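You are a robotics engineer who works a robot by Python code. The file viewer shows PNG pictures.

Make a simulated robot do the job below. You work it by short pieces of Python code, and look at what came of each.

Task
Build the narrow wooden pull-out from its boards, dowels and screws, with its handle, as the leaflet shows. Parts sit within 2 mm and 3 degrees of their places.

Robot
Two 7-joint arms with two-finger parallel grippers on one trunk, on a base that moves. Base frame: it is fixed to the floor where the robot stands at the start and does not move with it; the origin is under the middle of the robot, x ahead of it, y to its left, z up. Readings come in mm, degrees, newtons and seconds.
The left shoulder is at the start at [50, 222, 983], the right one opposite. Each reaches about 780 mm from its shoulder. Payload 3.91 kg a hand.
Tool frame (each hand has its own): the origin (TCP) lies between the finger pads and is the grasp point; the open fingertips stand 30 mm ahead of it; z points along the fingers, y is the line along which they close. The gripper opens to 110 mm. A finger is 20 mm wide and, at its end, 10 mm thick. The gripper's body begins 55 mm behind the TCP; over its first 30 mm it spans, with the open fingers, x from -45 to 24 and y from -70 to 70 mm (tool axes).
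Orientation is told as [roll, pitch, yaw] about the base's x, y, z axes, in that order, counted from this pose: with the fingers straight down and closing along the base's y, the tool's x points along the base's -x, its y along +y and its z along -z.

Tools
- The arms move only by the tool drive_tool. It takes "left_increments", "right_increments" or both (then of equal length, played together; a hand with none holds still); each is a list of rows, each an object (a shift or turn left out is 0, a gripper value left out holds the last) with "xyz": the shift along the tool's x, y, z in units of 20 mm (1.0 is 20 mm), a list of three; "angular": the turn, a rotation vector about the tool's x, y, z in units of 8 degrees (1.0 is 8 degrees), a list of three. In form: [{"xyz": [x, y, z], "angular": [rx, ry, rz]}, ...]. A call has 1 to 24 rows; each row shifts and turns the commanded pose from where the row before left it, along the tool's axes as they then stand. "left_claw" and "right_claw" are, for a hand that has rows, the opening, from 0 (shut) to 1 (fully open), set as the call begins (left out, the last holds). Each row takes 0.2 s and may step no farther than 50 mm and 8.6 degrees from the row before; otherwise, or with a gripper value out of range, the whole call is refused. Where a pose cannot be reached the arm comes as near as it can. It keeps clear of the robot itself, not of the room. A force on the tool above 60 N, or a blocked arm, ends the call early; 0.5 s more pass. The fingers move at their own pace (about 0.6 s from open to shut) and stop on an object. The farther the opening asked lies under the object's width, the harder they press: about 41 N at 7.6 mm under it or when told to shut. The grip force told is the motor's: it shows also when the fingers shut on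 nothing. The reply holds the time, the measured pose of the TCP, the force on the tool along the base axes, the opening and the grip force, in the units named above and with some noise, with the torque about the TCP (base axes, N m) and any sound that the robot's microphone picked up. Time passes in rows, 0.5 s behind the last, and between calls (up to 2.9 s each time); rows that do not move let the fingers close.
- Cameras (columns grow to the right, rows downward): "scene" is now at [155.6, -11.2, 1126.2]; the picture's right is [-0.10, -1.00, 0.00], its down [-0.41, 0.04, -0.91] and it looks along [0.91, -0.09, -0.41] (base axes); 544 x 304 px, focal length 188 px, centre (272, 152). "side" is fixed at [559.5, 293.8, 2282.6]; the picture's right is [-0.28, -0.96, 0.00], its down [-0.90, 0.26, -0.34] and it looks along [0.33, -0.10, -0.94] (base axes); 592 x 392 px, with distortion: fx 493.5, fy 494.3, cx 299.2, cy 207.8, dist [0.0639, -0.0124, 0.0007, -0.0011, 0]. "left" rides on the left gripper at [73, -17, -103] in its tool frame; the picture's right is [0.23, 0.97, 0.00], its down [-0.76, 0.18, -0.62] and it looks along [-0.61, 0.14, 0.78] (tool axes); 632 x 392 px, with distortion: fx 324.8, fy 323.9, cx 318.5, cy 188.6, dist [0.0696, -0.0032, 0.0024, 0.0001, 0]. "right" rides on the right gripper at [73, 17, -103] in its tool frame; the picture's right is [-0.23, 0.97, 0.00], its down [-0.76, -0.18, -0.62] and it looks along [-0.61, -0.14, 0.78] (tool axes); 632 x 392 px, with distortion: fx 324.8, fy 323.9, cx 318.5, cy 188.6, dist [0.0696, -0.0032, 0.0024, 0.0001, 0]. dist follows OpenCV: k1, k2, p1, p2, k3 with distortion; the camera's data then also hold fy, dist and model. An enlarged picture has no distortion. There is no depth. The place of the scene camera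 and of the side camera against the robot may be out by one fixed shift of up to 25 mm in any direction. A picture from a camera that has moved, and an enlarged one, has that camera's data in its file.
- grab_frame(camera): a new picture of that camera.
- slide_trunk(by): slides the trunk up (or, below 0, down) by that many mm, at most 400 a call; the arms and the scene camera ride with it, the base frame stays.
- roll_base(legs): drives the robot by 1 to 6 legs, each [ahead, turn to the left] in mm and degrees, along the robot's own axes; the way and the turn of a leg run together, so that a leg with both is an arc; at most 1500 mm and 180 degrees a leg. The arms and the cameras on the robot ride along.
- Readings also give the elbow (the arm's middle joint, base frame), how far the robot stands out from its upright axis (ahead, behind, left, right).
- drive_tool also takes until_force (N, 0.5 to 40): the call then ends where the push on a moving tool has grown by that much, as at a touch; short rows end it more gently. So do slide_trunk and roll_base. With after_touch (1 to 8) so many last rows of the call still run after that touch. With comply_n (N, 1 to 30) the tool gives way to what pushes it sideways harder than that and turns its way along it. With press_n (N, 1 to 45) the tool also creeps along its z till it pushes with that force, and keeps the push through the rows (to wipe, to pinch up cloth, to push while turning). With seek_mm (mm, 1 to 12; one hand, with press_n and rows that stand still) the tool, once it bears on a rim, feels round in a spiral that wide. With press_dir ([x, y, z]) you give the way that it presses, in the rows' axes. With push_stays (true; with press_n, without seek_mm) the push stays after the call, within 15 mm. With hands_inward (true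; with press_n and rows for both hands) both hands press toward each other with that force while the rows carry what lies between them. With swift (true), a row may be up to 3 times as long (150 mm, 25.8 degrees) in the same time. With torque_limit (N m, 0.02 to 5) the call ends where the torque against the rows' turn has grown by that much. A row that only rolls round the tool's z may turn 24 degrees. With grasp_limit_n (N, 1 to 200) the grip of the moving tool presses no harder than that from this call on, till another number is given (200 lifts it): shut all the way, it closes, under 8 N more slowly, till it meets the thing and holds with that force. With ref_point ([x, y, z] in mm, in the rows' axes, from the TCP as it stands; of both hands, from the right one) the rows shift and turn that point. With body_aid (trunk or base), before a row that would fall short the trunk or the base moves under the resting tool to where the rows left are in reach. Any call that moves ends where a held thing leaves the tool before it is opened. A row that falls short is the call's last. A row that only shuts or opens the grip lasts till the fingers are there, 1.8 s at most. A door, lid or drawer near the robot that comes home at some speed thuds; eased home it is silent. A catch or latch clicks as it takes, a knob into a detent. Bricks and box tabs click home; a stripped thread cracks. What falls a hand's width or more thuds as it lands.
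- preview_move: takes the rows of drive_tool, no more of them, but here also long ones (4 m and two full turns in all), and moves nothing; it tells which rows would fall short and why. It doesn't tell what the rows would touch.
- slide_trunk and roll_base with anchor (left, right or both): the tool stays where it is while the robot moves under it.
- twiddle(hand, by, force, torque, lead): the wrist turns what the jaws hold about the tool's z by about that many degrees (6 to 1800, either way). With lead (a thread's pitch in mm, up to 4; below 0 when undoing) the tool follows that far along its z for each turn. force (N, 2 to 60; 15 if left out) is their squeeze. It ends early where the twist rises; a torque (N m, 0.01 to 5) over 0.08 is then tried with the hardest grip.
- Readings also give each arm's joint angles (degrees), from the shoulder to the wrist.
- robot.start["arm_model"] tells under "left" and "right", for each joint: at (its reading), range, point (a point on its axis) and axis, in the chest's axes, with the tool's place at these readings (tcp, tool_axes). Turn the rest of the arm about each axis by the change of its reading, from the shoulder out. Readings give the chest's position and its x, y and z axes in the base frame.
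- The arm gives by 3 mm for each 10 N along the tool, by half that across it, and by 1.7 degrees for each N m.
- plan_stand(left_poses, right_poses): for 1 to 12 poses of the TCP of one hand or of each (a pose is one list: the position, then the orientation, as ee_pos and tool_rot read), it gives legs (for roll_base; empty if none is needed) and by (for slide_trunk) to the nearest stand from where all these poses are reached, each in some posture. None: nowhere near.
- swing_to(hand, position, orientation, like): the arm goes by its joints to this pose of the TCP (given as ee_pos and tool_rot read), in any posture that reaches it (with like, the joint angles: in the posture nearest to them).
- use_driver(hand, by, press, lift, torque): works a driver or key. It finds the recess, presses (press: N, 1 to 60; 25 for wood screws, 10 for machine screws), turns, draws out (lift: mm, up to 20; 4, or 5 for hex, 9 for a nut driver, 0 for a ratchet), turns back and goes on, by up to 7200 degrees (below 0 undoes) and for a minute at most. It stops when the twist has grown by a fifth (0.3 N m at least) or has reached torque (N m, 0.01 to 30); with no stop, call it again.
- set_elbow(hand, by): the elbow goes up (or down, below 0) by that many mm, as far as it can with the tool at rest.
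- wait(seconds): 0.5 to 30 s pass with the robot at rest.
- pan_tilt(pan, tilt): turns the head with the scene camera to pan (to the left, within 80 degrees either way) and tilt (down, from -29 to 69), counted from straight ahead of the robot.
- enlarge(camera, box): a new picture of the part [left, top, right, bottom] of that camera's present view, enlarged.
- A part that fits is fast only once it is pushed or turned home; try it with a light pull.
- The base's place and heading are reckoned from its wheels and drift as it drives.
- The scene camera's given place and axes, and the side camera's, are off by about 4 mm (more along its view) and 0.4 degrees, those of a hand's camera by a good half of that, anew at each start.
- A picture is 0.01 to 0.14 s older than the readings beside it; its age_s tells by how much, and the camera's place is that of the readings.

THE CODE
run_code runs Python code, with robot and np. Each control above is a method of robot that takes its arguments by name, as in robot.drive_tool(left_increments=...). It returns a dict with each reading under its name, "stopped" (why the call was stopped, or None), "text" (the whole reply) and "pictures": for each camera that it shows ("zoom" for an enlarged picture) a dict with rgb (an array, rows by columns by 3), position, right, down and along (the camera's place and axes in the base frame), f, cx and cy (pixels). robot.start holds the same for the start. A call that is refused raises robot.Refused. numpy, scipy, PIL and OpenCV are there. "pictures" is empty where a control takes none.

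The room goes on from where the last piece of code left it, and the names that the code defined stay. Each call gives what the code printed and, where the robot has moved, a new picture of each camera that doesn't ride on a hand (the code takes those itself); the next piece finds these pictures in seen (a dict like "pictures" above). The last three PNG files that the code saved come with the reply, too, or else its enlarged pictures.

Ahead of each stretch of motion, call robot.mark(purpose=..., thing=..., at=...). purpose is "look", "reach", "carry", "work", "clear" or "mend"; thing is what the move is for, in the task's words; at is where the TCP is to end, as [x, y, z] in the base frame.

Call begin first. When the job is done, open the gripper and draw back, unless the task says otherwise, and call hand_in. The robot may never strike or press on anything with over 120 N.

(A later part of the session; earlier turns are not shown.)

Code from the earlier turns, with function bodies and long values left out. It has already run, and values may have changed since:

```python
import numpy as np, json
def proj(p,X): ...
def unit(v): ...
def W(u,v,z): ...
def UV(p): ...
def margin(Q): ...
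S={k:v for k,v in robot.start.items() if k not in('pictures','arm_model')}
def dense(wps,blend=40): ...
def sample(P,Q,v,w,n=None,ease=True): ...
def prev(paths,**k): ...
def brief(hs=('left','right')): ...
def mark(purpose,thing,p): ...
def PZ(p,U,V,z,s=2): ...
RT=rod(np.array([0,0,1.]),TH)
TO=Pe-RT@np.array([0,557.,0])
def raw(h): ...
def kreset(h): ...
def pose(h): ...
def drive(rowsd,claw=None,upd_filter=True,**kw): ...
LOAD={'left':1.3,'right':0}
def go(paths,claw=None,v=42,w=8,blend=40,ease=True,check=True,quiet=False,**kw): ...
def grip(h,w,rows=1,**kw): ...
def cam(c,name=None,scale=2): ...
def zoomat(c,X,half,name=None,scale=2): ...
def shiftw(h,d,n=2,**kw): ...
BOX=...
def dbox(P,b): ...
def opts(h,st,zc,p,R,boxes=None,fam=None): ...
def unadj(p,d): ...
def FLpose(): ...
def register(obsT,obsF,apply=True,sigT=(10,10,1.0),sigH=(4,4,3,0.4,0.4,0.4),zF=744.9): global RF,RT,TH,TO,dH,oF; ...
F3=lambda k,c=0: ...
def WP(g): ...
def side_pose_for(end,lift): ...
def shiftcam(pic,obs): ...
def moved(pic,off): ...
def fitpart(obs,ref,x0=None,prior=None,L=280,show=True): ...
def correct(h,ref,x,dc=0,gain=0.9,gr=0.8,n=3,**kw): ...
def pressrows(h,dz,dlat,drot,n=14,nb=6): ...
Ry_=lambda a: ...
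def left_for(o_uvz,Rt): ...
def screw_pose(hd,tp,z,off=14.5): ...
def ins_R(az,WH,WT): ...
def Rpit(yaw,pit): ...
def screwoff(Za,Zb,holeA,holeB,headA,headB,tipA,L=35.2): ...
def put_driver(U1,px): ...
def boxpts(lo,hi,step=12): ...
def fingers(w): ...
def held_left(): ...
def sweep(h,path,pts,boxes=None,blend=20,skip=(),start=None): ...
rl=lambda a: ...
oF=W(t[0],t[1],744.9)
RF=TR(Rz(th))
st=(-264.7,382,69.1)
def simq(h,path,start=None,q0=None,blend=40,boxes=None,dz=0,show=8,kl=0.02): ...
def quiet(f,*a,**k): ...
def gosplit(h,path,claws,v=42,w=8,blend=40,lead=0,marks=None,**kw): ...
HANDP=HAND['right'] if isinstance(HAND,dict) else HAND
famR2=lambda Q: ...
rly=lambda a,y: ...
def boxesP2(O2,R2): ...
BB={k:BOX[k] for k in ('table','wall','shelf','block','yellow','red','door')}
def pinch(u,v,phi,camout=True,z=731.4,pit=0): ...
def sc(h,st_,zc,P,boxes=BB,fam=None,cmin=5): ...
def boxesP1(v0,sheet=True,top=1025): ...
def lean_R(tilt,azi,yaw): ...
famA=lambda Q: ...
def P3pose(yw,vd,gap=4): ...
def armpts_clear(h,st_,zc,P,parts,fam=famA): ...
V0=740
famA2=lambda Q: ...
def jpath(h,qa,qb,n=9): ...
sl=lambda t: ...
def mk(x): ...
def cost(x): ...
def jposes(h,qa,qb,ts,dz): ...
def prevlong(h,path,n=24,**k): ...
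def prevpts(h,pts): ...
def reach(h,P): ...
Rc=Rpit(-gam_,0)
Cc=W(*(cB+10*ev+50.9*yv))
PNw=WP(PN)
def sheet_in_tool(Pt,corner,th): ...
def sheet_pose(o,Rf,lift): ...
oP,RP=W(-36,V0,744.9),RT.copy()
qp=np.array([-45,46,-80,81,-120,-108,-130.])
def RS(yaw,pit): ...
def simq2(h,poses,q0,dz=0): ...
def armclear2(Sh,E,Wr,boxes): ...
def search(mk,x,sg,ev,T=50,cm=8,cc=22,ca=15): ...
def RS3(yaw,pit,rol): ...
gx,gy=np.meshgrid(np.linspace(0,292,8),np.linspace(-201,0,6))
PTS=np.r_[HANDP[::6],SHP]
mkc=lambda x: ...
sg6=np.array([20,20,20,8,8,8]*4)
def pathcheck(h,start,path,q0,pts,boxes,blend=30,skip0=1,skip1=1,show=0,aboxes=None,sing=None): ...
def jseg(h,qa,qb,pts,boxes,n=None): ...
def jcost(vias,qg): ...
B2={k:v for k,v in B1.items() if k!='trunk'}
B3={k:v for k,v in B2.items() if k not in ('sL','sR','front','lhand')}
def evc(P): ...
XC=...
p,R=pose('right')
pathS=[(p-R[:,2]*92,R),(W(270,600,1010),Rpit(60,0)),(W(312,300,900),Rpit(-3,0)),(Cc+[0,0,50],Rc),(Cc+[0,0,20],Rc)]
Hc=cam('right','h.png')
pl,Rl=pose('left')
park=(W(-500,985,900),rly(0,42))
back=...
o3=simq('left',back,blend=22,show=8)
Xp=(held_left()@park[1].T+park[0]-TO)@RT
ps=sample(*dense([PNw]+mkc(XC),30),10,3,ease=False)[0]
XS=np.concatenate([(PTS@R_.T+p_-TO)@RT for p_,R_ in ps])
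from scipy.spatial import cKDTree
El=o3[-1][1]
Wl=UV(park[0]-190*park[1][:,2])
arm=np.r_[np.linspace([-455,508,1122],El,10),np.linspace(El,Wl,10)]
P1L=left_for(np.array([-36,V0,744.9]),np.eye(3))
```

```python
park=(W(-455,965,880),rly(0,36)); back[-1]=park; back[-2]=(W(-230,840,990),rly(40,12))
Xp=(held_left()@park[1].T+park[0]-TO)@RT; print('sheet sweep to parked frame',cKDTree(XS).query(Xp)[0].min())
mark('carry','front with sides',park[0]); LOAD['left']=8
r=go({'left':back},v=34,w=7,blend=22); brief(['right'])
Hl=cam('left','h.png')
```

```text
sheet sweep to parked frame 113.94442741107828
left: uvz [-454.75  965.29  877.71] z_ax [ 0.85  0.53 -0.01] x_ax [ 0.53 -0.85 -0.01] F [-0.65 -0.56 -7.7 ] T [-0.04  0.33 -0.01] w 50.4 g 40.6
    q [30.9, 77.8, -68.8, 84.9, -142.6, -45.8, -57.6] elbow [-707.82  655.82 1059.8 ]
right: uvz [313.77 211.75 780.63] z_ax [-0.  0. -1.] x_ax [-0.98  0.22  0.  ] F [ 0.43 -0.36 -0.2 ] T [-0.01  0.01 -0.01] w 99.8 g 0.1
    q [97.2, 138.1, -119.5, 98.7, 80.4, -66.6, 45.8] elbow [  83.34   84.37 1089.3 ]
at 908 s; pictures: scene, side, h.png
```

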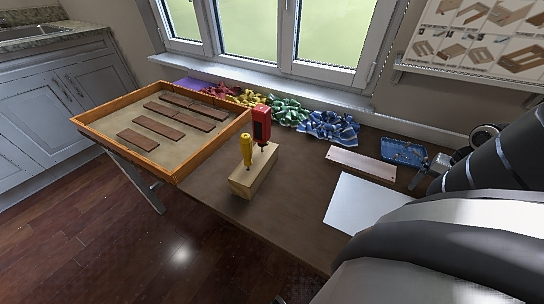

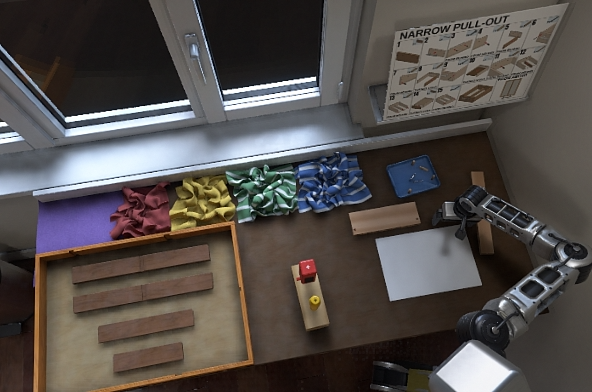

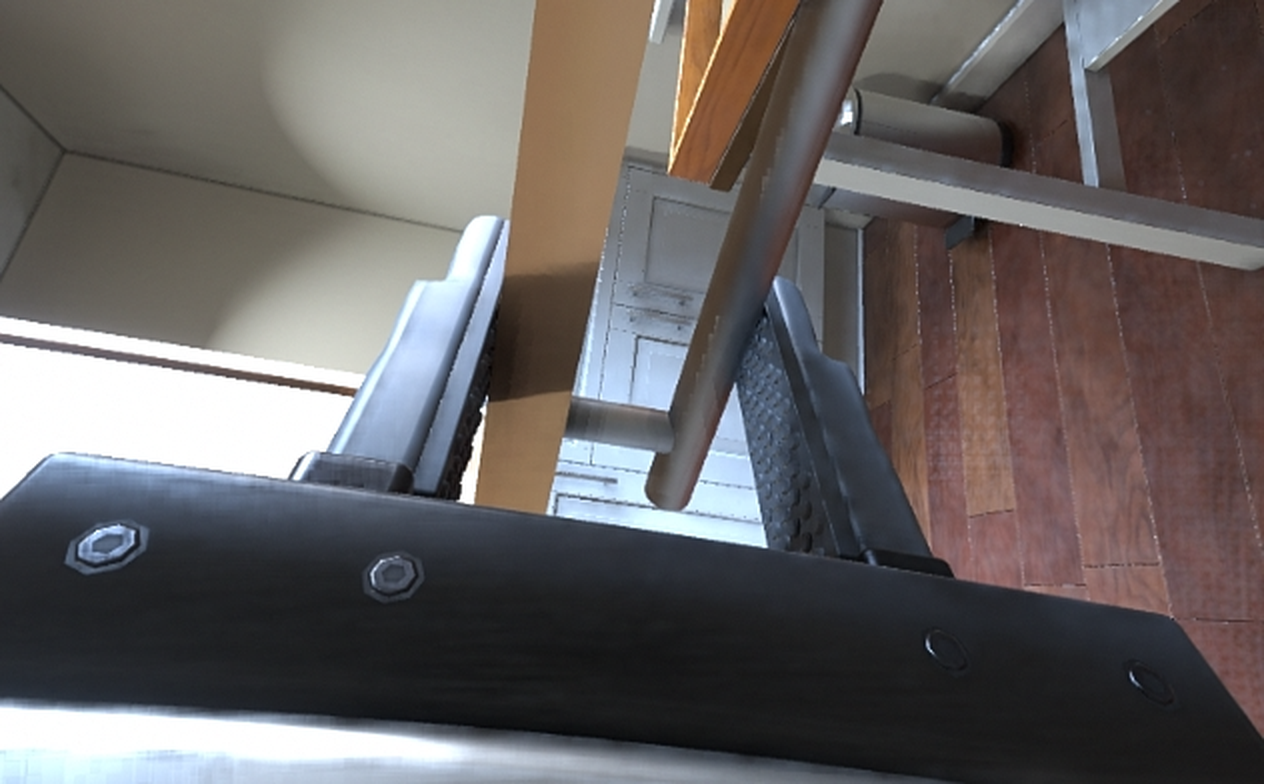

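```python
p,R=pose('right'); tgt=Cc+RT@np.array([-1.8,0,0]); d=tgt-p; d[2]=0
mark('reach','bottom sheet',tgt)
r=drive({'right':pressrows('right',p[2]-758.5,d,[0,0,0],n=10,nb=4)},until_force=2.5); brief(['right'])
Hc=cam('right','h.png')
```

```text
STOPPED stopped in row 10 (right hand): the force on the tool changed by as much as was asked; the
right: uvz [311.07 214.62 760.54] z_ax [ 0.  0. -1.] x_ax [-0.98  0.22 -0.  ] F [ 0.45 -1.67 -0.4 ] T [-0.01 -0.01  0.01] w 100.1 g 0.1
    q [93.9, 135.4, -123.0, 98.0, 82.3, -60.5, 47.2] elbow [  94.7   86.4 1095. ]
at 911 s; pictures: scene, side, h.png
```

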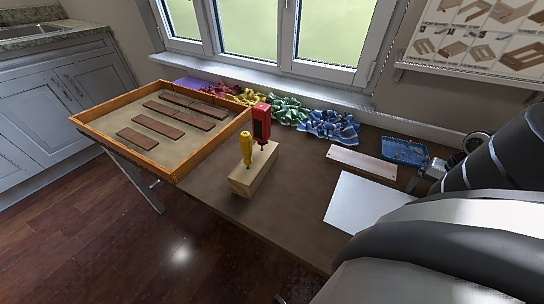

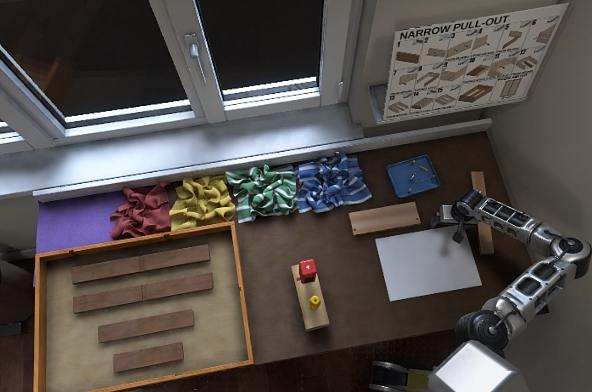

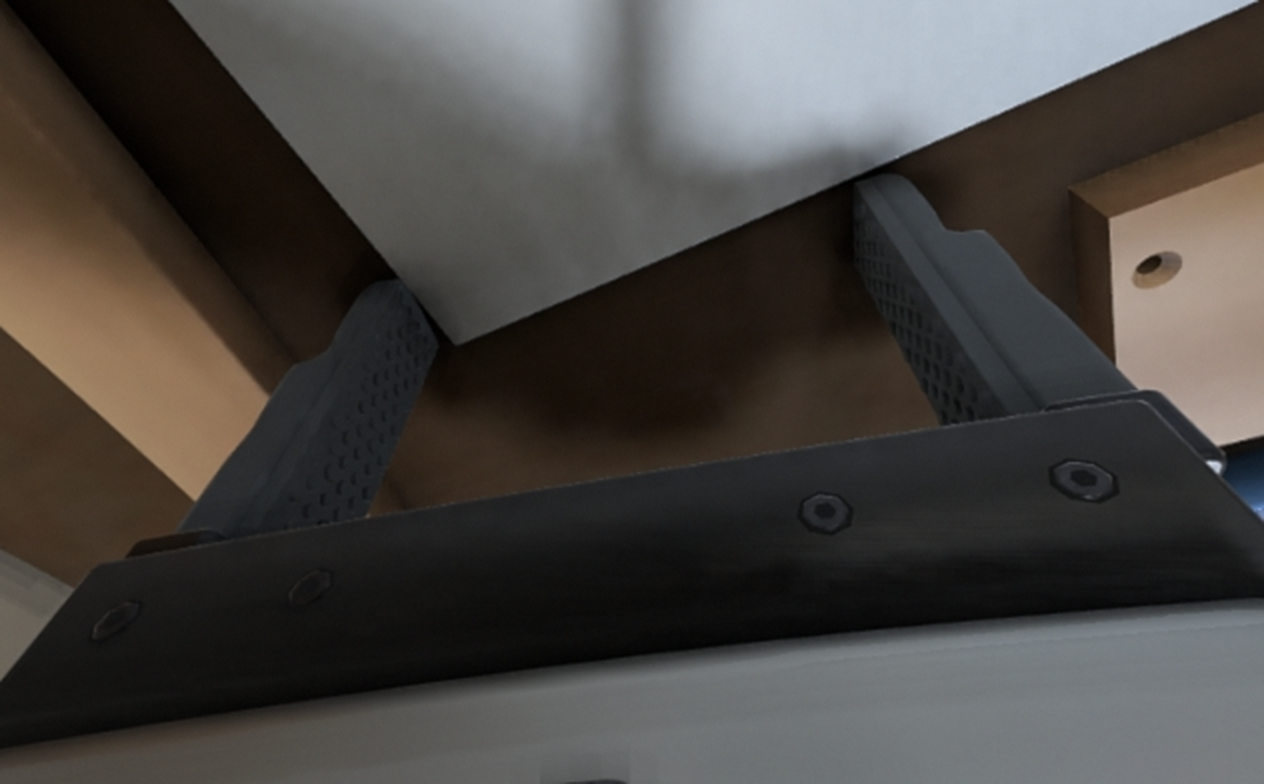

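```python
p,R=pose('right'); push=RT@np.array([-174.5,120,0]); Ce=p+push+[0,0,0.3]
mark('work','bottom sheet',Ce)
r=go({'right':[(p+push*0.55+[0,0,0.3],R)]},v=14)
Hc=cam('right','h.png'); Zs=zoomat('side',W(110,380,733),85,'s1.png')
```

```text
right: uvz [214.87 279.1  760.99] z_ax [ 0. -0. -1.] x_ax [-0.98  0.22 -0.  ] F [ 0.14 -0.49 -1.1 ] T [-0.01  0.01  0.01] w 99.8 g 0.1
    q [75.6, 131.4, -125.3, 123.0, 69.8, -46.6, 78.5] elbow [ 111.77   98.68 1151.9 ]
at 913 s; pictures: scene, side, h.png, s1.png
```

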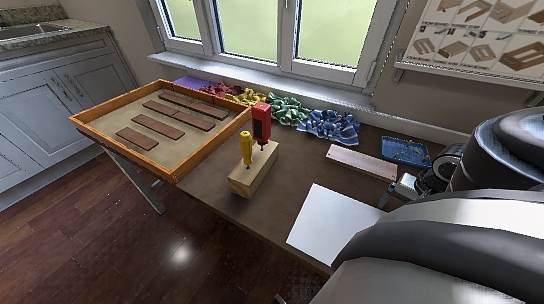

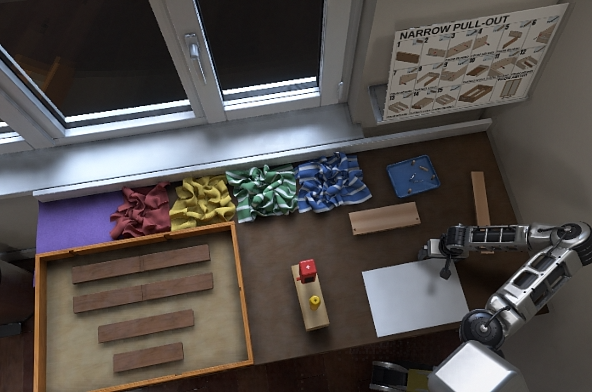

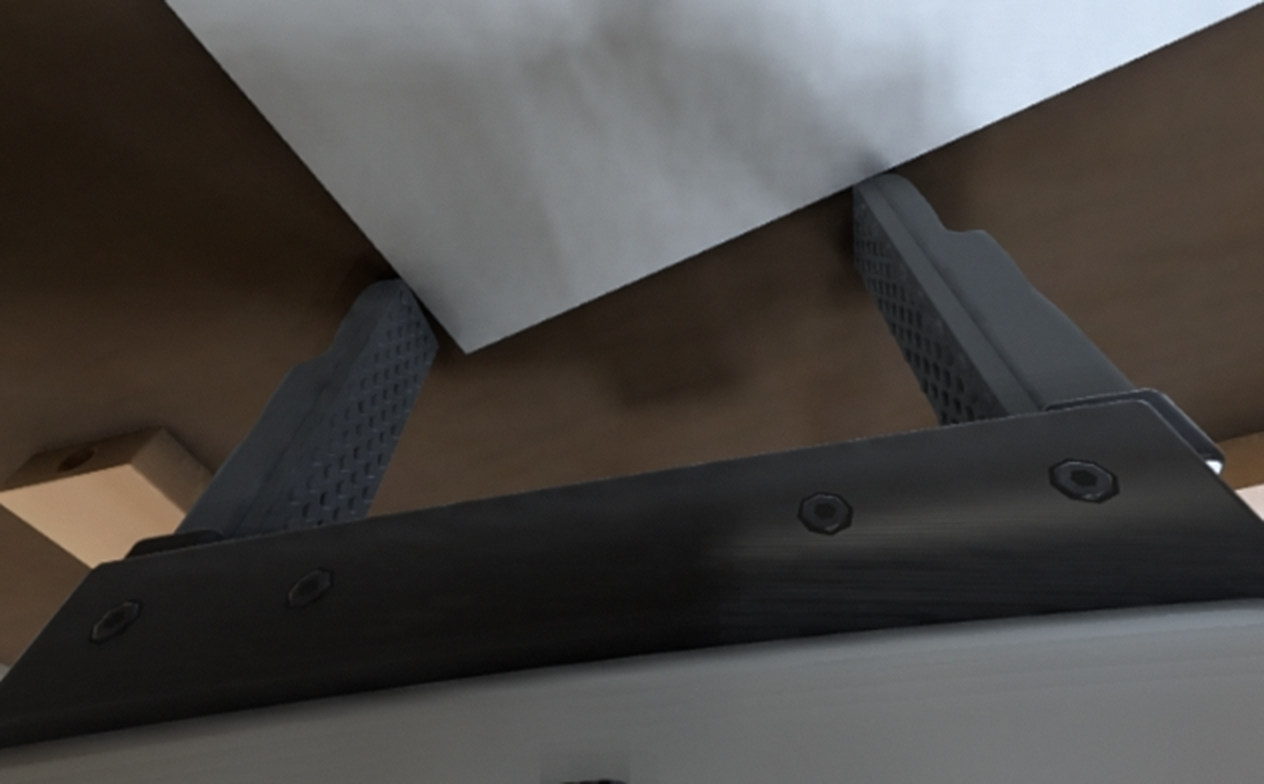

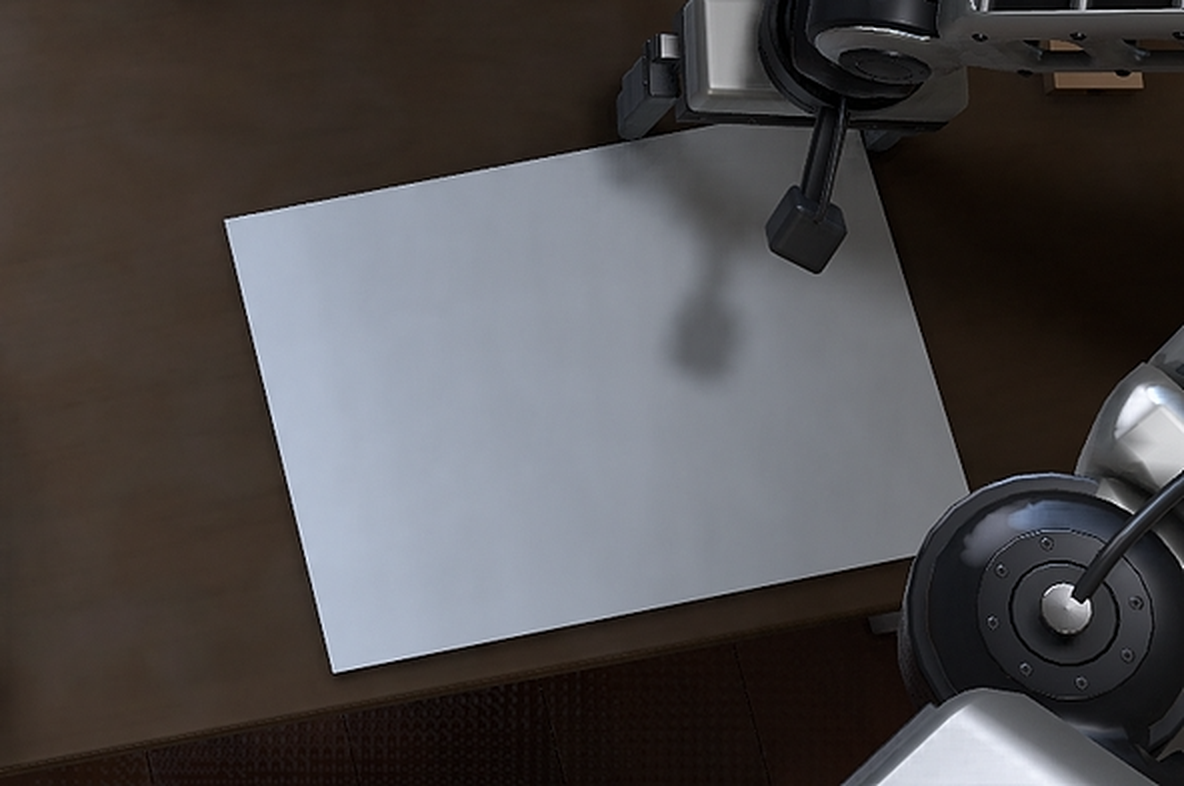

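```python
c1,c2=PZ(Zs,225,220,733),PZ(Zs,333,673,733); print(c1,c2,np.linalg.norm(c1-c2),PZ(Zs,915,557,733))
p,R=pose('right'); d=np.array([-64-c2[0],287+292-c2[1],0]); print(d)
r=go({'right':[(p+RT@d+[0,0,-0.2],R)]},v=14)
Zs=zoomat('side',W(40,430,733),85,'s1.png')
```

```text
[213.27 523.93 733.  ] [ 12.81 520.2  733.  ] 200.50272768034088 [ 17.55 260.7  733.  ]
[-76.81  58.8    0.  ]
right: uvz [138.39 339.05 760.68] z_ax [ 0. -0. -1.] x_ax [-0.98  0.22 -0.  ] F [-0.21 -1.02  0.5 ] T [ 0.    0.   -0.02] w 100.0 g 0.1
    q [81.4, 126.0, -134.0, 138.6, 50.0, -54.8, 105.7] elbow [ 132.69  111.7  1128.7 ]
at 918 s; pictures: scene, side, s1.png
```

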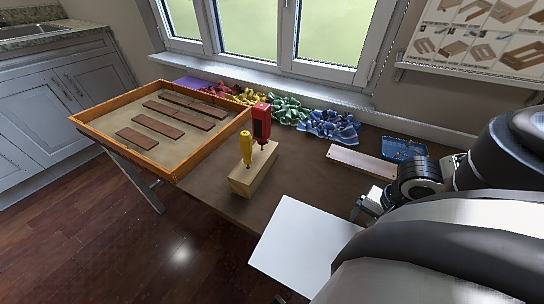

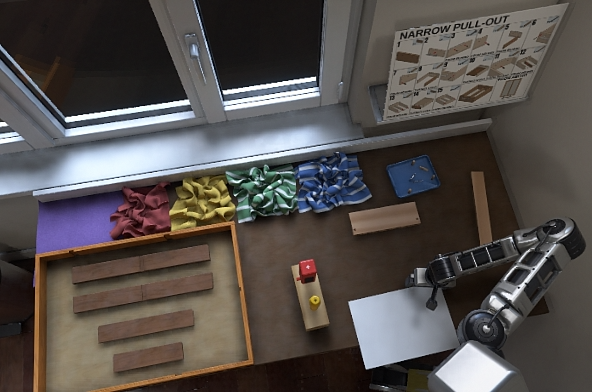

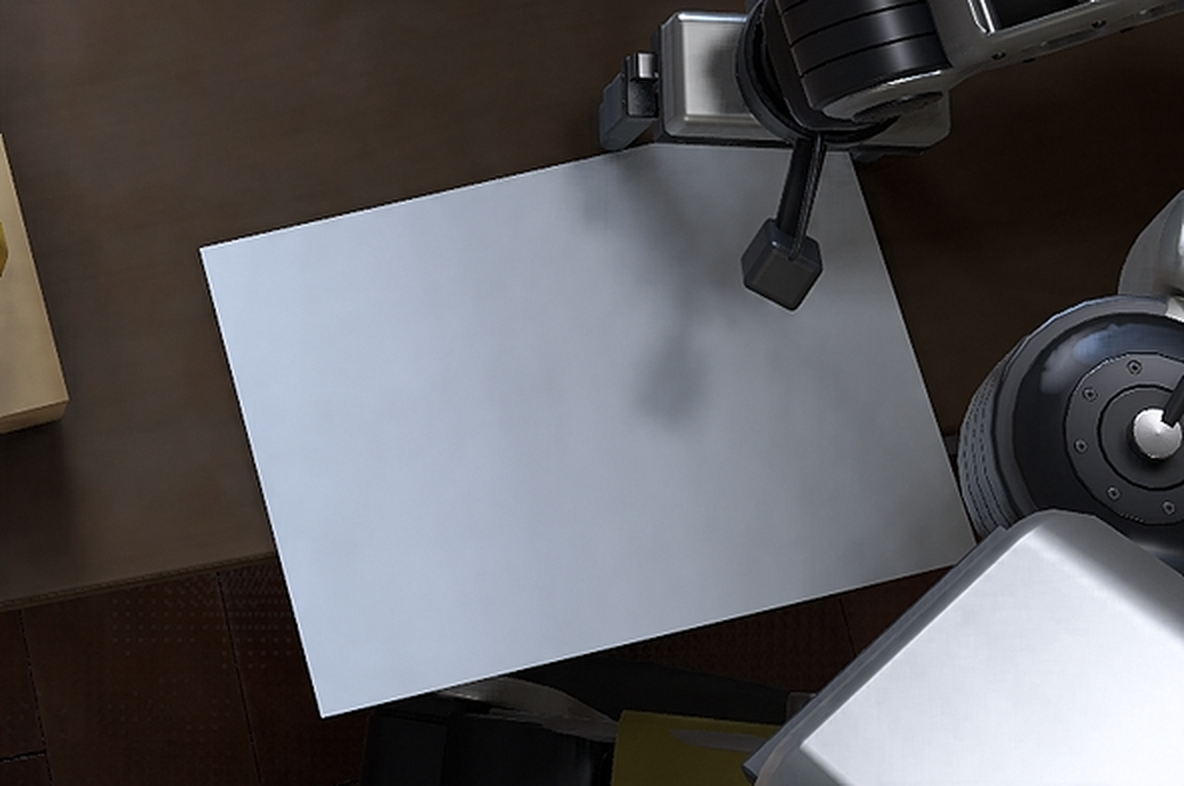

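```python
c1,c2,c3,c4=PZ(Zs,201,248,733),PZ(Zs,322,717,733),PZ(Zs,950,566,733),PZ(Zs,975,540,733)
dL=unit(c2-c3); th=np.degrees(np.arctan2(dL[1],dL[0])); corner=c2-dL*((c2-c4)@dL); corner[2]=731.4; print(c1,c2,th,corner,(c2-c4)@dL)
Wd=np.array([-dL[1],dL[0],0]); g=corner-25*Wd+3*dL; print(g)
PN=pinch(g[0],g[1],79); PNw=WP(PN)
BS=dict(BB); BS['sheet']=([-72,corner[1],730],[145,585,733]); BS['back']=BOX['back']
p,R=pose('right')
qa=quiet(simq,'right',[(p+RT@np.array([30,0,50]),R)],boxes=BB)[-1][0]
PP=(PN[0]-48*PN[1][:,2]+[-4,0,75],PN[1]); Q,E,c=opts('right',st,1122,*PP,BB,famA2); k=np.argmax(margin(Q)); qb=Q[k]; print(qa.round(),qb.round(),E[k].round())
preN=(W(*(PP[0]-[0,0,75])),PNw[1])
trans=[(p+RT@np.array([12,-10,30]),R)]+jposes('right',qa,qb,(0.15,0.3,0.45,0.6,0.75,0.88),(0,0,20,60,80,50))+[WP(PP),preN]
pathcheck('right',(p,R),trans,S['right_joint angles'],np.r_[HANDP,fingers(24)],BS,blend=25,skip0=2,skip1=0,show=12)
X=(np.r_[HANDP,fingers(24)]@PNw[1].T+PNw[0]-TO)@RT; print('hand to table at pinch',dbox(X,BOX['table']).min())
print(prevpts('right',trans+[PNw]))
```

```text
[130.37 584.61 733.  ] [-69.86 574.41 733.  ] 92.94527652148868 [-54.92 284.01 731.4 ] 290.78450858971524
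[-30.11 288.29 731.4 ]
[  75.  131. -115.  140.   66.  -59.   95.] [ -59.   52.  -66.   93. -134. -107. -133.] [ 111.  115. 1015.]
   [147. 333. 780.] [  78.  130. -127.  140.   56.  -56.  100.] E [ 120.  103. 1142.] 4
   [203. 311. 799.] [  69.  124. -115.  137.   54.  -65.   80.] E [ 145.  125. 1162.] 7
   [266. 289. 809.] [  61.  120. -112.  133.   38.  -68.   60.] E [ 164.  144. 1175.] 11
   [299. 296. 809.] [  54.  114. -110.  130.   25.  -73.   44.] E [ 190.  172. 1170.] 14
   [330. 306. 808.] [  48.  109. -109.  127.   10.  -74.   27.] E [ 205.  191. 1165.] 17
   [338. 332. 803.] [  40.  103. -110.  125.   -9.  -79.    9.] E [ 220.  213. 1149.] 19
   [336. 358. 798.] [  35.  100. -110.  122.  -24.  -79.  -10.] E [ 226.  224. 1140.] 22
   [288. 377. 797.] [  28.   96. -115.  123.  -46.  -87.  -32.] E [ 232.  234. 1125.] 21
   [225. 378. 798.] [  21.   91. -120.  123.  -66.  -95.  -54.] E [ 235.  241. 1104.] 20
   [137. 354. 800.] [   5.   82. -120.  120.  -86. -108.  -84.] E [ 230.  244. 1056.] 7
   [ 10. 281. 800.] [ -50.   63.  -75.  103. -120. -107. -122.] E [ 157.  155. 1014.] 8
   [-43. 241. 731.] [ -52.   43.  -65.   75. -132. -106. -123.] E [ 72. 120. 968.] 9
{'table': 8, 'sheet': 11, 'back': 25} arm 26 margin 4 n 71
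hand to table at pinch 0.0
every row is in reach
at 920 s; pictures: scene, side
```

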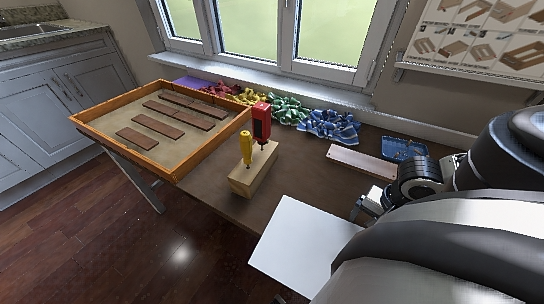

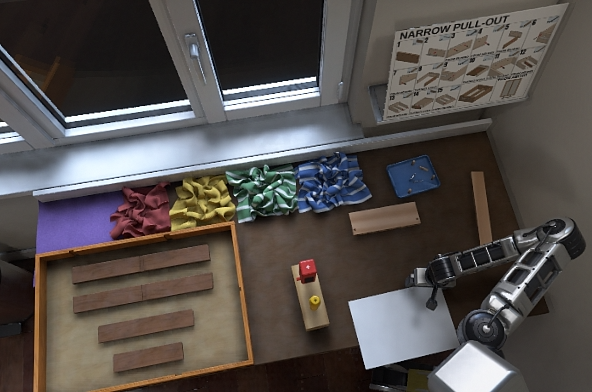

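```python
p,R=pose('right'); mark('work','bottom sheet',p+RT@np.array([-11,3,0]))
shiftw('right',RT@np.array([-11,3,0]),3); brief(['right'])
Zs=zoomat('side',W(40,430,733),85,'s1.png')
```

```text
right: uvz [127.96 343.07 761.01] z_ax [ 0. -0. -1.] x_ax [-0.98  0.22 -0.  ] F [-0.01  0.1   0.3 ] T [ 0.01  0.01 -0.01] w 100.0 g 0.4
    q [77.8, 122.8, -133.9, 140.2, 46.6, -52.9, 111.8] elbow [ 145.84  122.83 1135.6 ]
at 921 s; pictures: scene, side, s1.png
```

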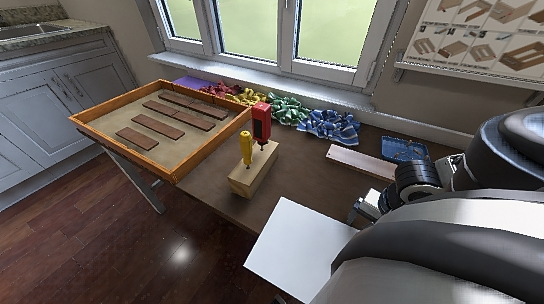

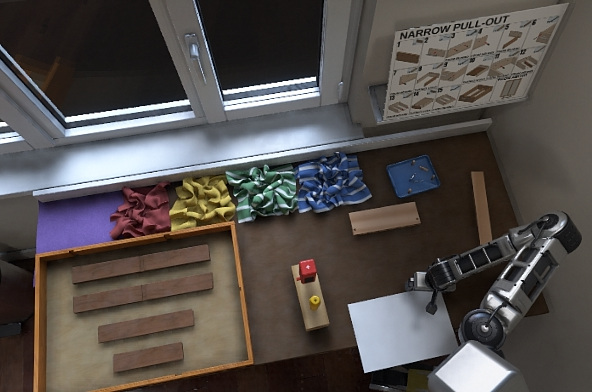

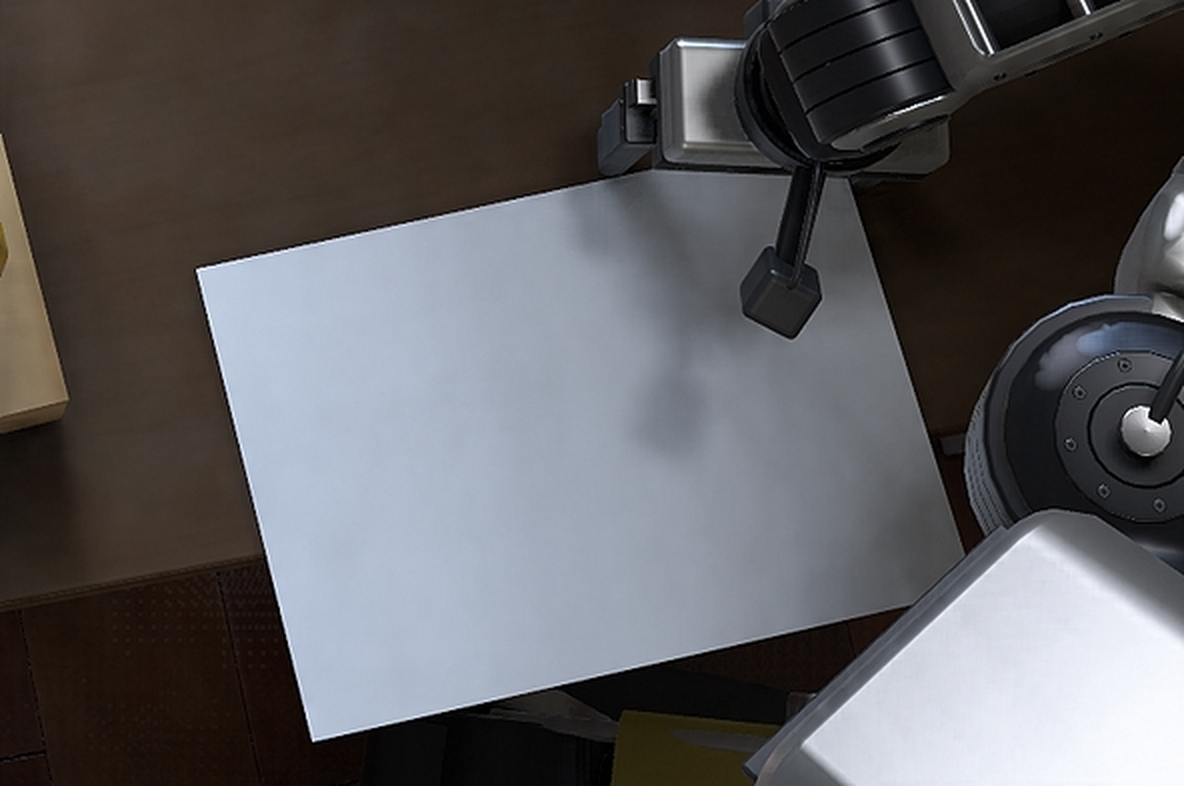

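```python
c1,c2,c3,c4=PZ(Zs,196,269,733),PZ(Zs,313,741,733),PZ(Zs,908,606,733),PZ(Zs,963,551,733)
dL=unit(c2-c3); th=np.degrees(np.arctan2(dL[1],dL[0])); corner=c2-dL*((c2-c4)@dL); corner[2]=731.4; print(c1,c2,th,corner,(c2-c4)@dL)
Wd=np.array([-dL[1],dL[0],0]); g=corner-25*Wd+3*dL; print(g)
PN=pinch(g[0],g[1],78); PNw=WP(PN)
BS['sheet']=([-80,corner[1],730],[135,590,733])
p,R=pose('right')
qa=quiet(simq,'right',[(p+RT@np.array([30,0,50]),R)],boxes=BB)[-1][0]
PP=(PN[0]-48*PN[1][:,2]+[-2,0,80],PN[1]); Q,E,c=opts('right',st,1122,*PP,BB,famA2); k=np.argmax(margin(Q)); qb=Q[k]; print(qa.round(),qb.round(),E[k].round())
preN=(W(*(PP[0]-[0,0,80])),PNw[1])
trans=[(p+RT@np.array([14,-10,30]),R)]+jposes('right',qa,qb,(0.15,0.3,0.45,0.6,0.75,0.88),(10,25,50,85,100,65))+[WP(PP),preN]
pathcheck('right',(p,R),trans,S['right_joint angles'],np.r_[HANDP,fingers(24)],BS,blend=25,skip0=2,skip1=0,show=12)
X=(np.r_[HANDP,fingers(24)]@PNw[1].T+PNw[0]-TO)@RT; print('hand to table at pinch',dbox(X,BOX['table']).min())
HO,HR=sheet_in_tool(PN,corner,th); SHP=np.c_[gx.ravel(),gy.ravel(),0*gx.ravel()]@HR.T+HO; PTS=np.r_[HANDP[::6],SHP]; Ttop=sheet_pose(oP,RP,300)
print(prevpts('right',trans+[PNw]+mkc(XC)+[sheet_pose(oP,RP,150),sheet_pose(oP,RP,0)]))
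```

```text
[121.8  588.62 733.  ] [-78.56 580.17 733.  ] 92.23004820614015 [-67.26 290.06 731.4 ] 290.3295782859711
[-42.4  294.04 731.4 ]
[  71.  130. -115.  142.   64.  -56.   99.] [ -58.   52.  -69.   94. -134. -107. -136.] [ 109.  116. 1010.]
   [137. 337. 780.] [  74.  127. -127.  142.   52.  -53.  106.] E [ 134.  113. 1152.] 2
   [190. 317. 800.] [  65.  123. -114.  139.   52.  -62.   84.] E [ 152.  132. 1173.] 5
   [248. 298. 811.] [  57.  121. -110.  136.   38.  -66.   62.] E [ 166.  149. 1186.] 8
   [279. 303. 815.] [  50.  115. -107.  135.   25.  -71.   46.] E [ 187.  172. 1184.] 9
   [312. 313. 818.] [  42.  112. -106.  132.    9.  -71.   25.] E [ 201.  190. 1184.] 12
   [314. 334. 816.] [  36.  108. -106.  131.   -8.  -76.    9.] E [ 214.  208. 1173.] 13
   [309. 360. 812.] [  29.  105. -106.  130.  -26.  -76.  -12.] E [ 222.  220. 1166.] 14
   [268. 373. 812.] [  22.  101. -110.  130.  -46.  -84.  -30.] E [ 230.  230. 1149.] 14
   [198. 373. 815.] [  13.   94. -117.  129.  -70.  -95.  -57.] E [ 235.  239. 1119.] 15
   [114. 350. 819.] [  -2.   83. -117.  125.  -91. -108.  -89.] E [ 230.  239. 1064.] 7
   [ -7. 282. 813.] [ -51.   62.  -76.  105. -123. -107. -126.] E [ 154.  151. 1016.] 8
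   [-54. 247. 731.] [ -52.   41.  -65.   75. -132. -106. -125.] E [ 65. 120. 965.] 9
{'table': 22, 'sheet': 12, 'back': 37} arm 32 margin 2 n 72
hand to table at pinch 9.816008063501553
every row is in reach
at 923 s; pictures: scene, side
```

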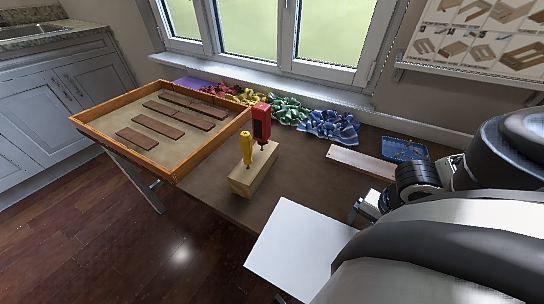

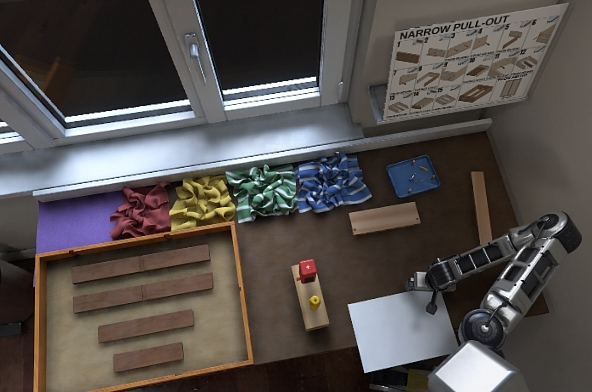

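```python
r=gosplit('right',trans[:-1]+[(preN[0]+[0,0,0.5],preN[1])],[(0.1,26)],v=32,w=7,blend=25,marks=[('clear','bottom sheet',trans[0][0]),('reach','bottom sheet',PNw[0])])
Hc=cam('right','h.png'); print(proj(Hc,W(*corner))*2, proj(Hc,W(*(corner-100*Wd)))*2)
Zs=zoomat('side',W(-40,250,733),60,'s1.png')
```

```text
right: uvz [-53.79 248.67 731.99] z_ax [0.21 0.98 0.  ] x_ax [-0.98  0.21 -0.  ] F [0.19 0.12 0.1 ] T [-0.03  0.01  0.01] w 25.8 g 0.1
    q [-44.2, 42.9, -77.7, 75.6, -125.3, -110.1, -128.6] elbow [ 78.32 137.94 952.5 ]
[601.21 167.63] [678.25 415.29]
at 938 s; pictures: scene, side, h.png, s1.png
```

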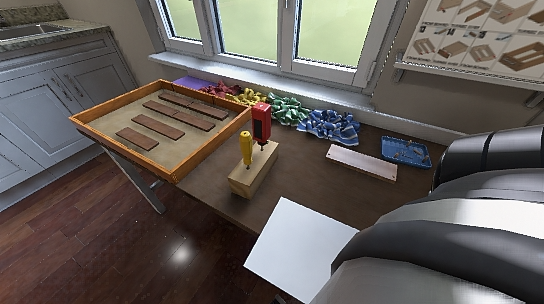

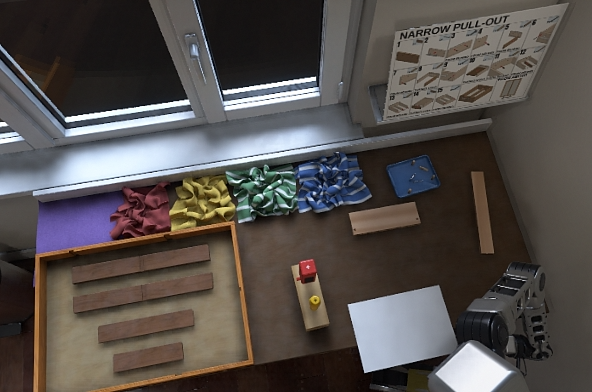

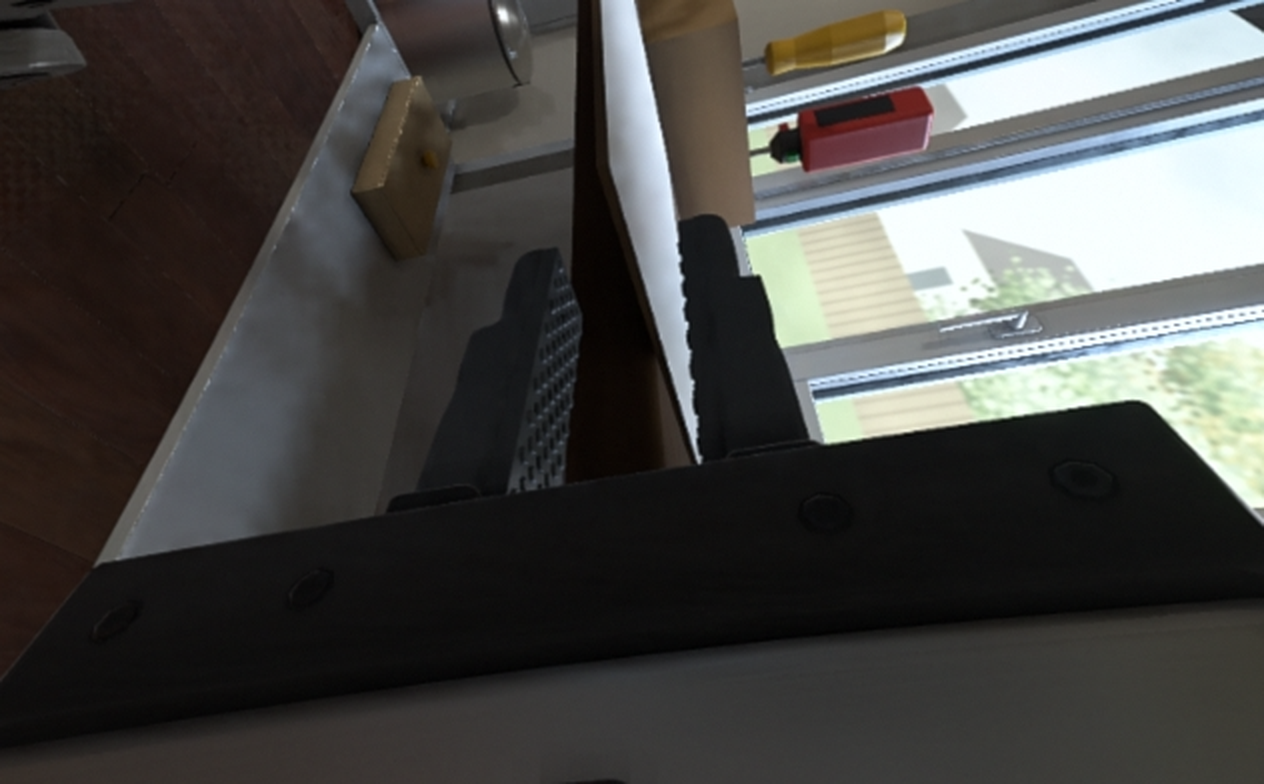

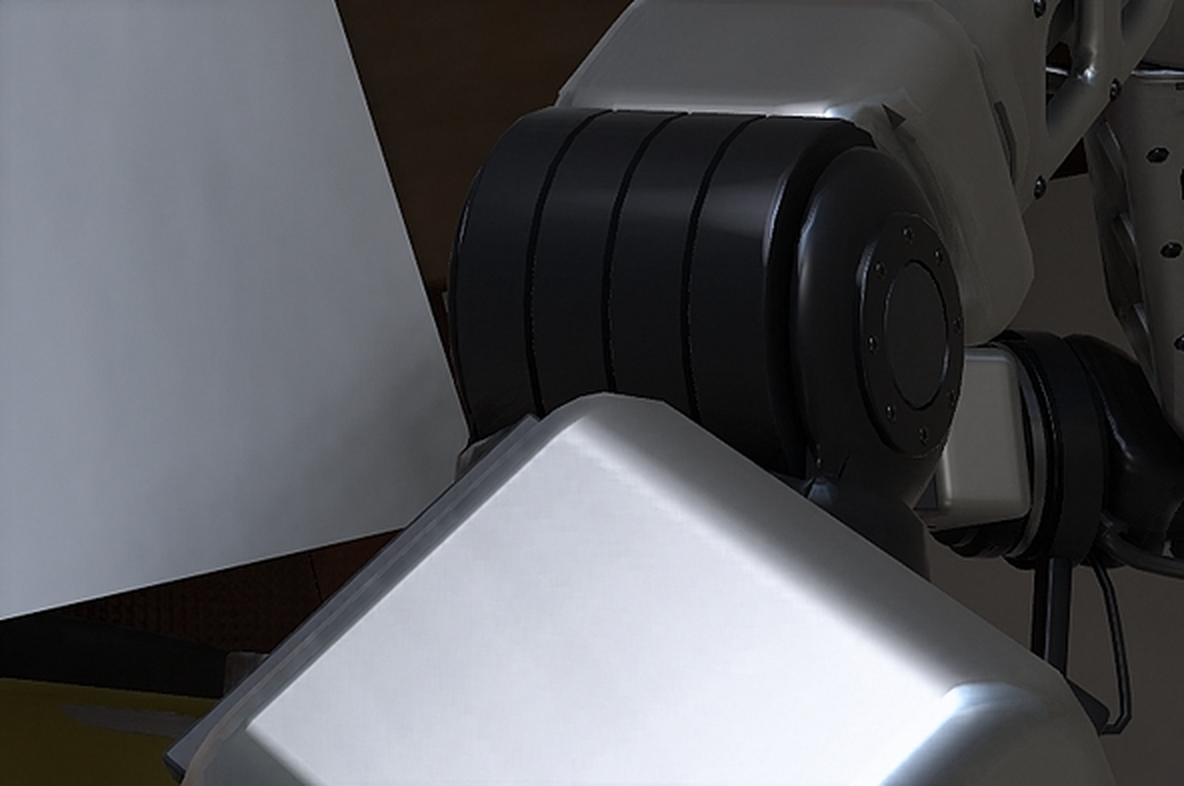

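```python
r=go({'right':[(PNw[0]+[0,0,0.5],PNw[1])]},v=10,until_force=4)
grip('right',0)
p,R=pose('right'); Hc=cam('right','h.png'); Zs=zoomat('side',W(40,430,733),85,'s1.png')
```

```text
right: uvz [-41.97 291.09 731.18] z_ax [0.21 0.98 0.  ] x_ax [-0.98  0.21 -0.  ] F [ 0.23 -0.28  0.5 ] T [0.04 0.   0.01] w 25.8 g 0.0
    q [-41.5, 46.6, -76.1, 83.9, -123.8, -103.9, -130.6] elbow [ 99.27 149.46 951.8 ]
right width 2.6 grip 41.2 F [-0.4  -0.04  1.6 ] T [ 0.   -0.01  0.02]
at 943 s; pictures: scene, side, h.png, s1.png
```

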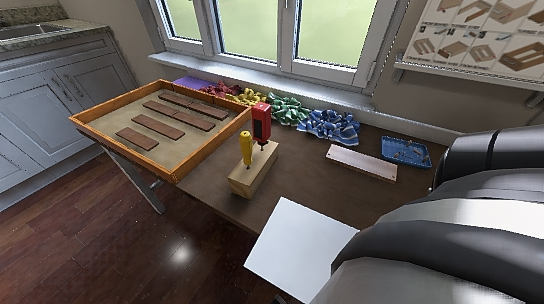

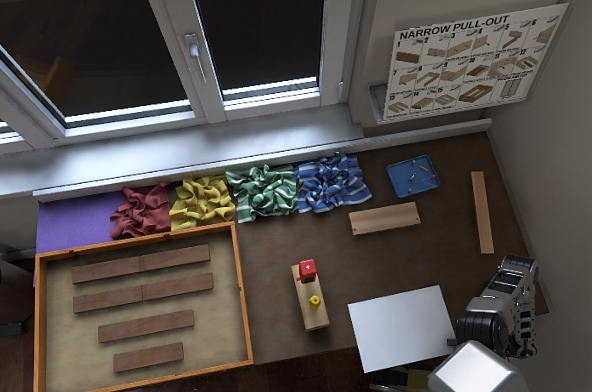

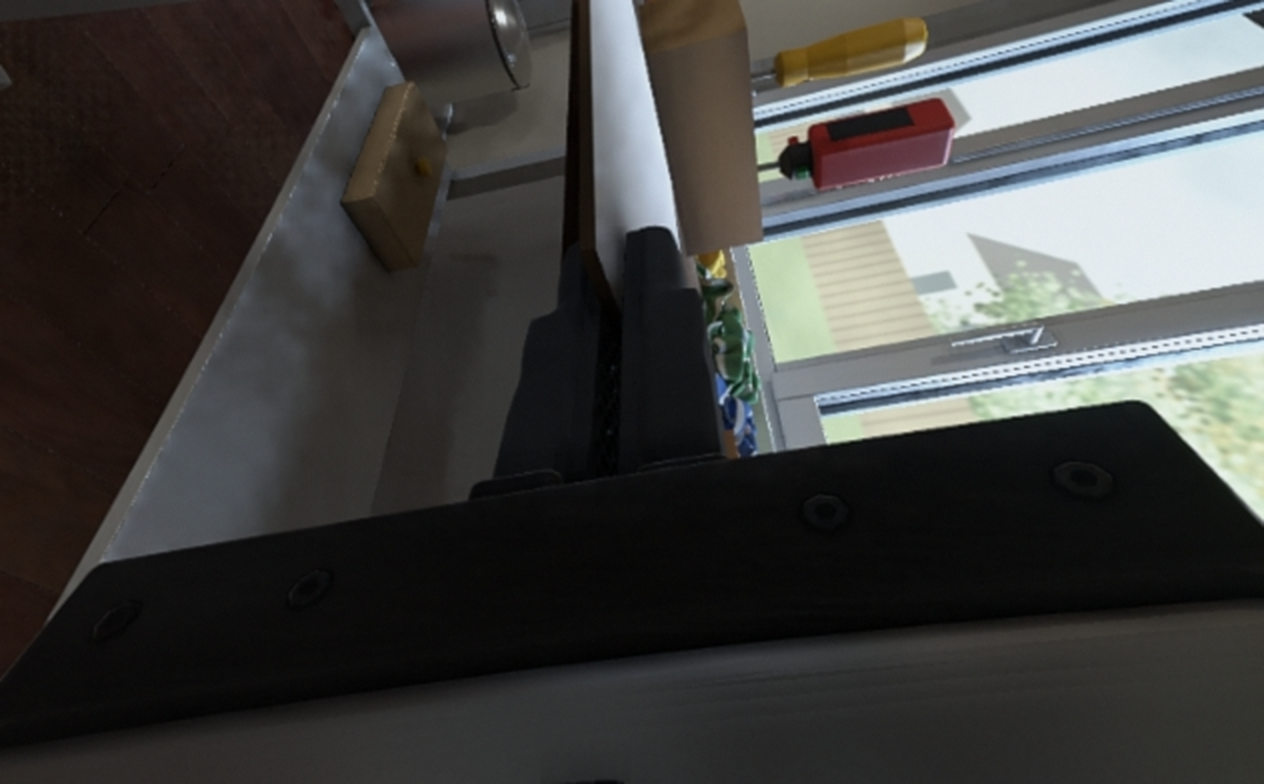

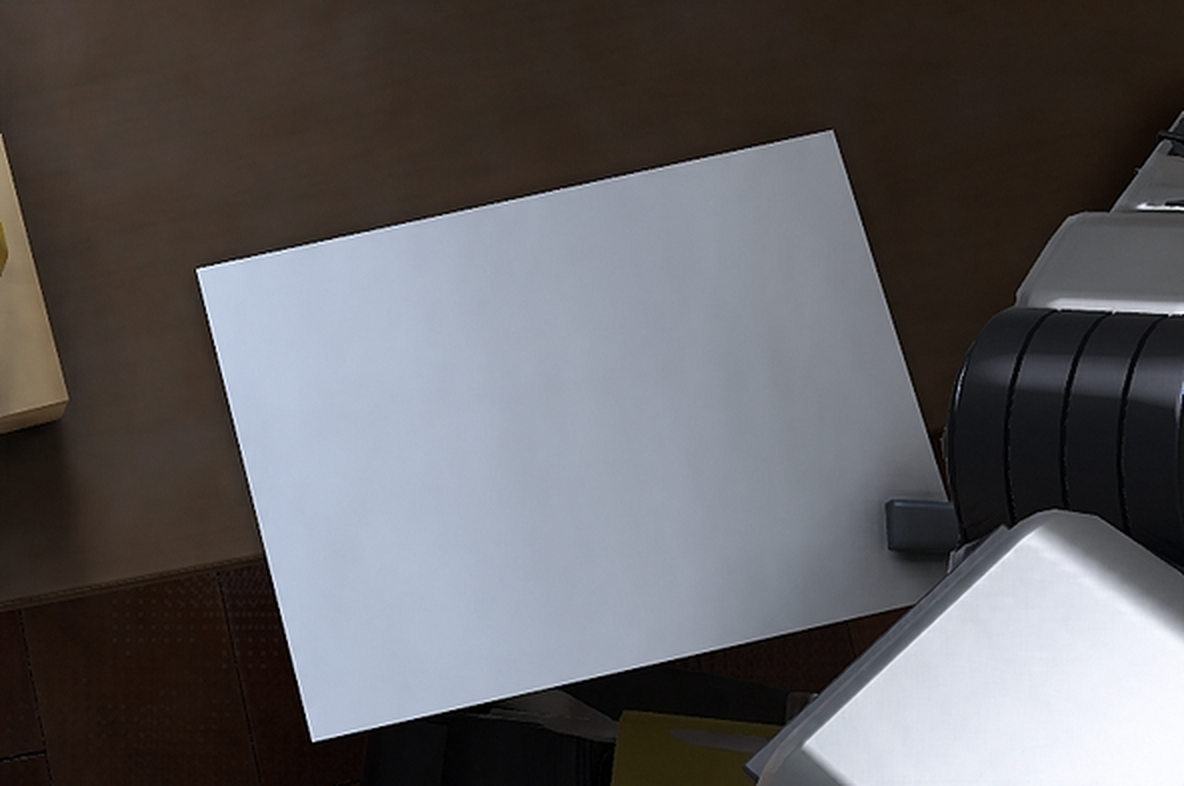

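```python
import inspect
brief()
```

```text
left: uvz [-454.75  965.29  877.71] z_ax [ 0.85  0.53 -0.01] x_ax [ 0.53 -0.85 -0.01] F [ 0.08  0.21 -8.1 ] T [-0.08  0.4  -0.01] w 50.4 g 40.7
    q [31.2, 78.7, -68.7, 86.1, -142.8, -44.8, -57.2] elbow [-707.25  657.27 1057.5 ]
right: uvz [-41.97 291.09 731.18] z_ax [0.21 0.98 0.  ] x_ax [-0.98  0.21 -0.  ] F [-0.4  -0.04  1.6 ] T [ 0.   -0.01  0.02] w 2.6 g 41.2
    q [-41.5, 46.6, -76.1, 84.1, -123.8, -103.9, -130.7] elbow [ 99.27 149.46 951.8 ]
at 943 s; pictures: none, as the robot has not moved
```

```python
p,R=pose('right')
HO,HR=sheet_in_tool((UV(p),RT.T@R),corner,th); print(HO,HR)
print('SHP range',SHP.min(0),SHP.max(0))
g=np.array([[a,b,0] for a in np.linspace(0,290.5,8) for b in np.linspace(0,-200.5,6)])
SHPn=HO+g@HR.T
print(np.abs(SHPn.min(0)-SHP.min(0)),np.abs(SHPn.max(0)-SHP.max(0)))
print(UV(PNw[0]),UV(Ttop[0]),RT.T@Ttop[1])
print(UV(oF),RT.T@RF)
try: print(UV(oP),RT.T@RP)
except Exception as e: print(e)
c=cam('side','a',2); c2=cam('scene','b',2); c3=cam('right','c',2)
```

```text
[24.53  0.27 -6.24] [[ 0.25  0.97 -0.  ]
 [-0.    0.    1.  ]
 [ 0.97 -0.25  0.  ]]
SHP range [-171.34    0.     -9.05] [ 95.27   0.   323.4 ]
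[1.49 0.28 2.81] [0.49 0.27 1.15]
[-42.4  294.04 731.4 ] [  40.3  664.5 1327.9] [[ 0.   -1.   -0.  ]
 [-0.97  0.    0.25]
 [-0.25  0.   -0.97]]
[-35.48 702.45 744.9 ] [[ 1.   -0.01  0.  ]
 [ 0.01  1.    0.  ]
 [ 0.    0.    1.  ]]
[-36.  740.  744.9] [[ 1. -0.  0.]
 [-0.  1.  0.]
 [ 0.  0.  1.]]
Traceback (most recent call last):
  File "code324", line 11, in <module>
    c=cam('side','a',2); c2=cam('scene','b',2); c3=cam('right','c',2)
  File "code68", line 81, in cam
    if name: save(p,name,scale)
             ~~~~^^^^^^^^^^^^^^
  File "code1", line 7, in save
    im.save(name)
    ~~~~~~~^^^^^^
ValueError: unknown file extension:
at 945 s; pictures: none, as the robot has not moved
```

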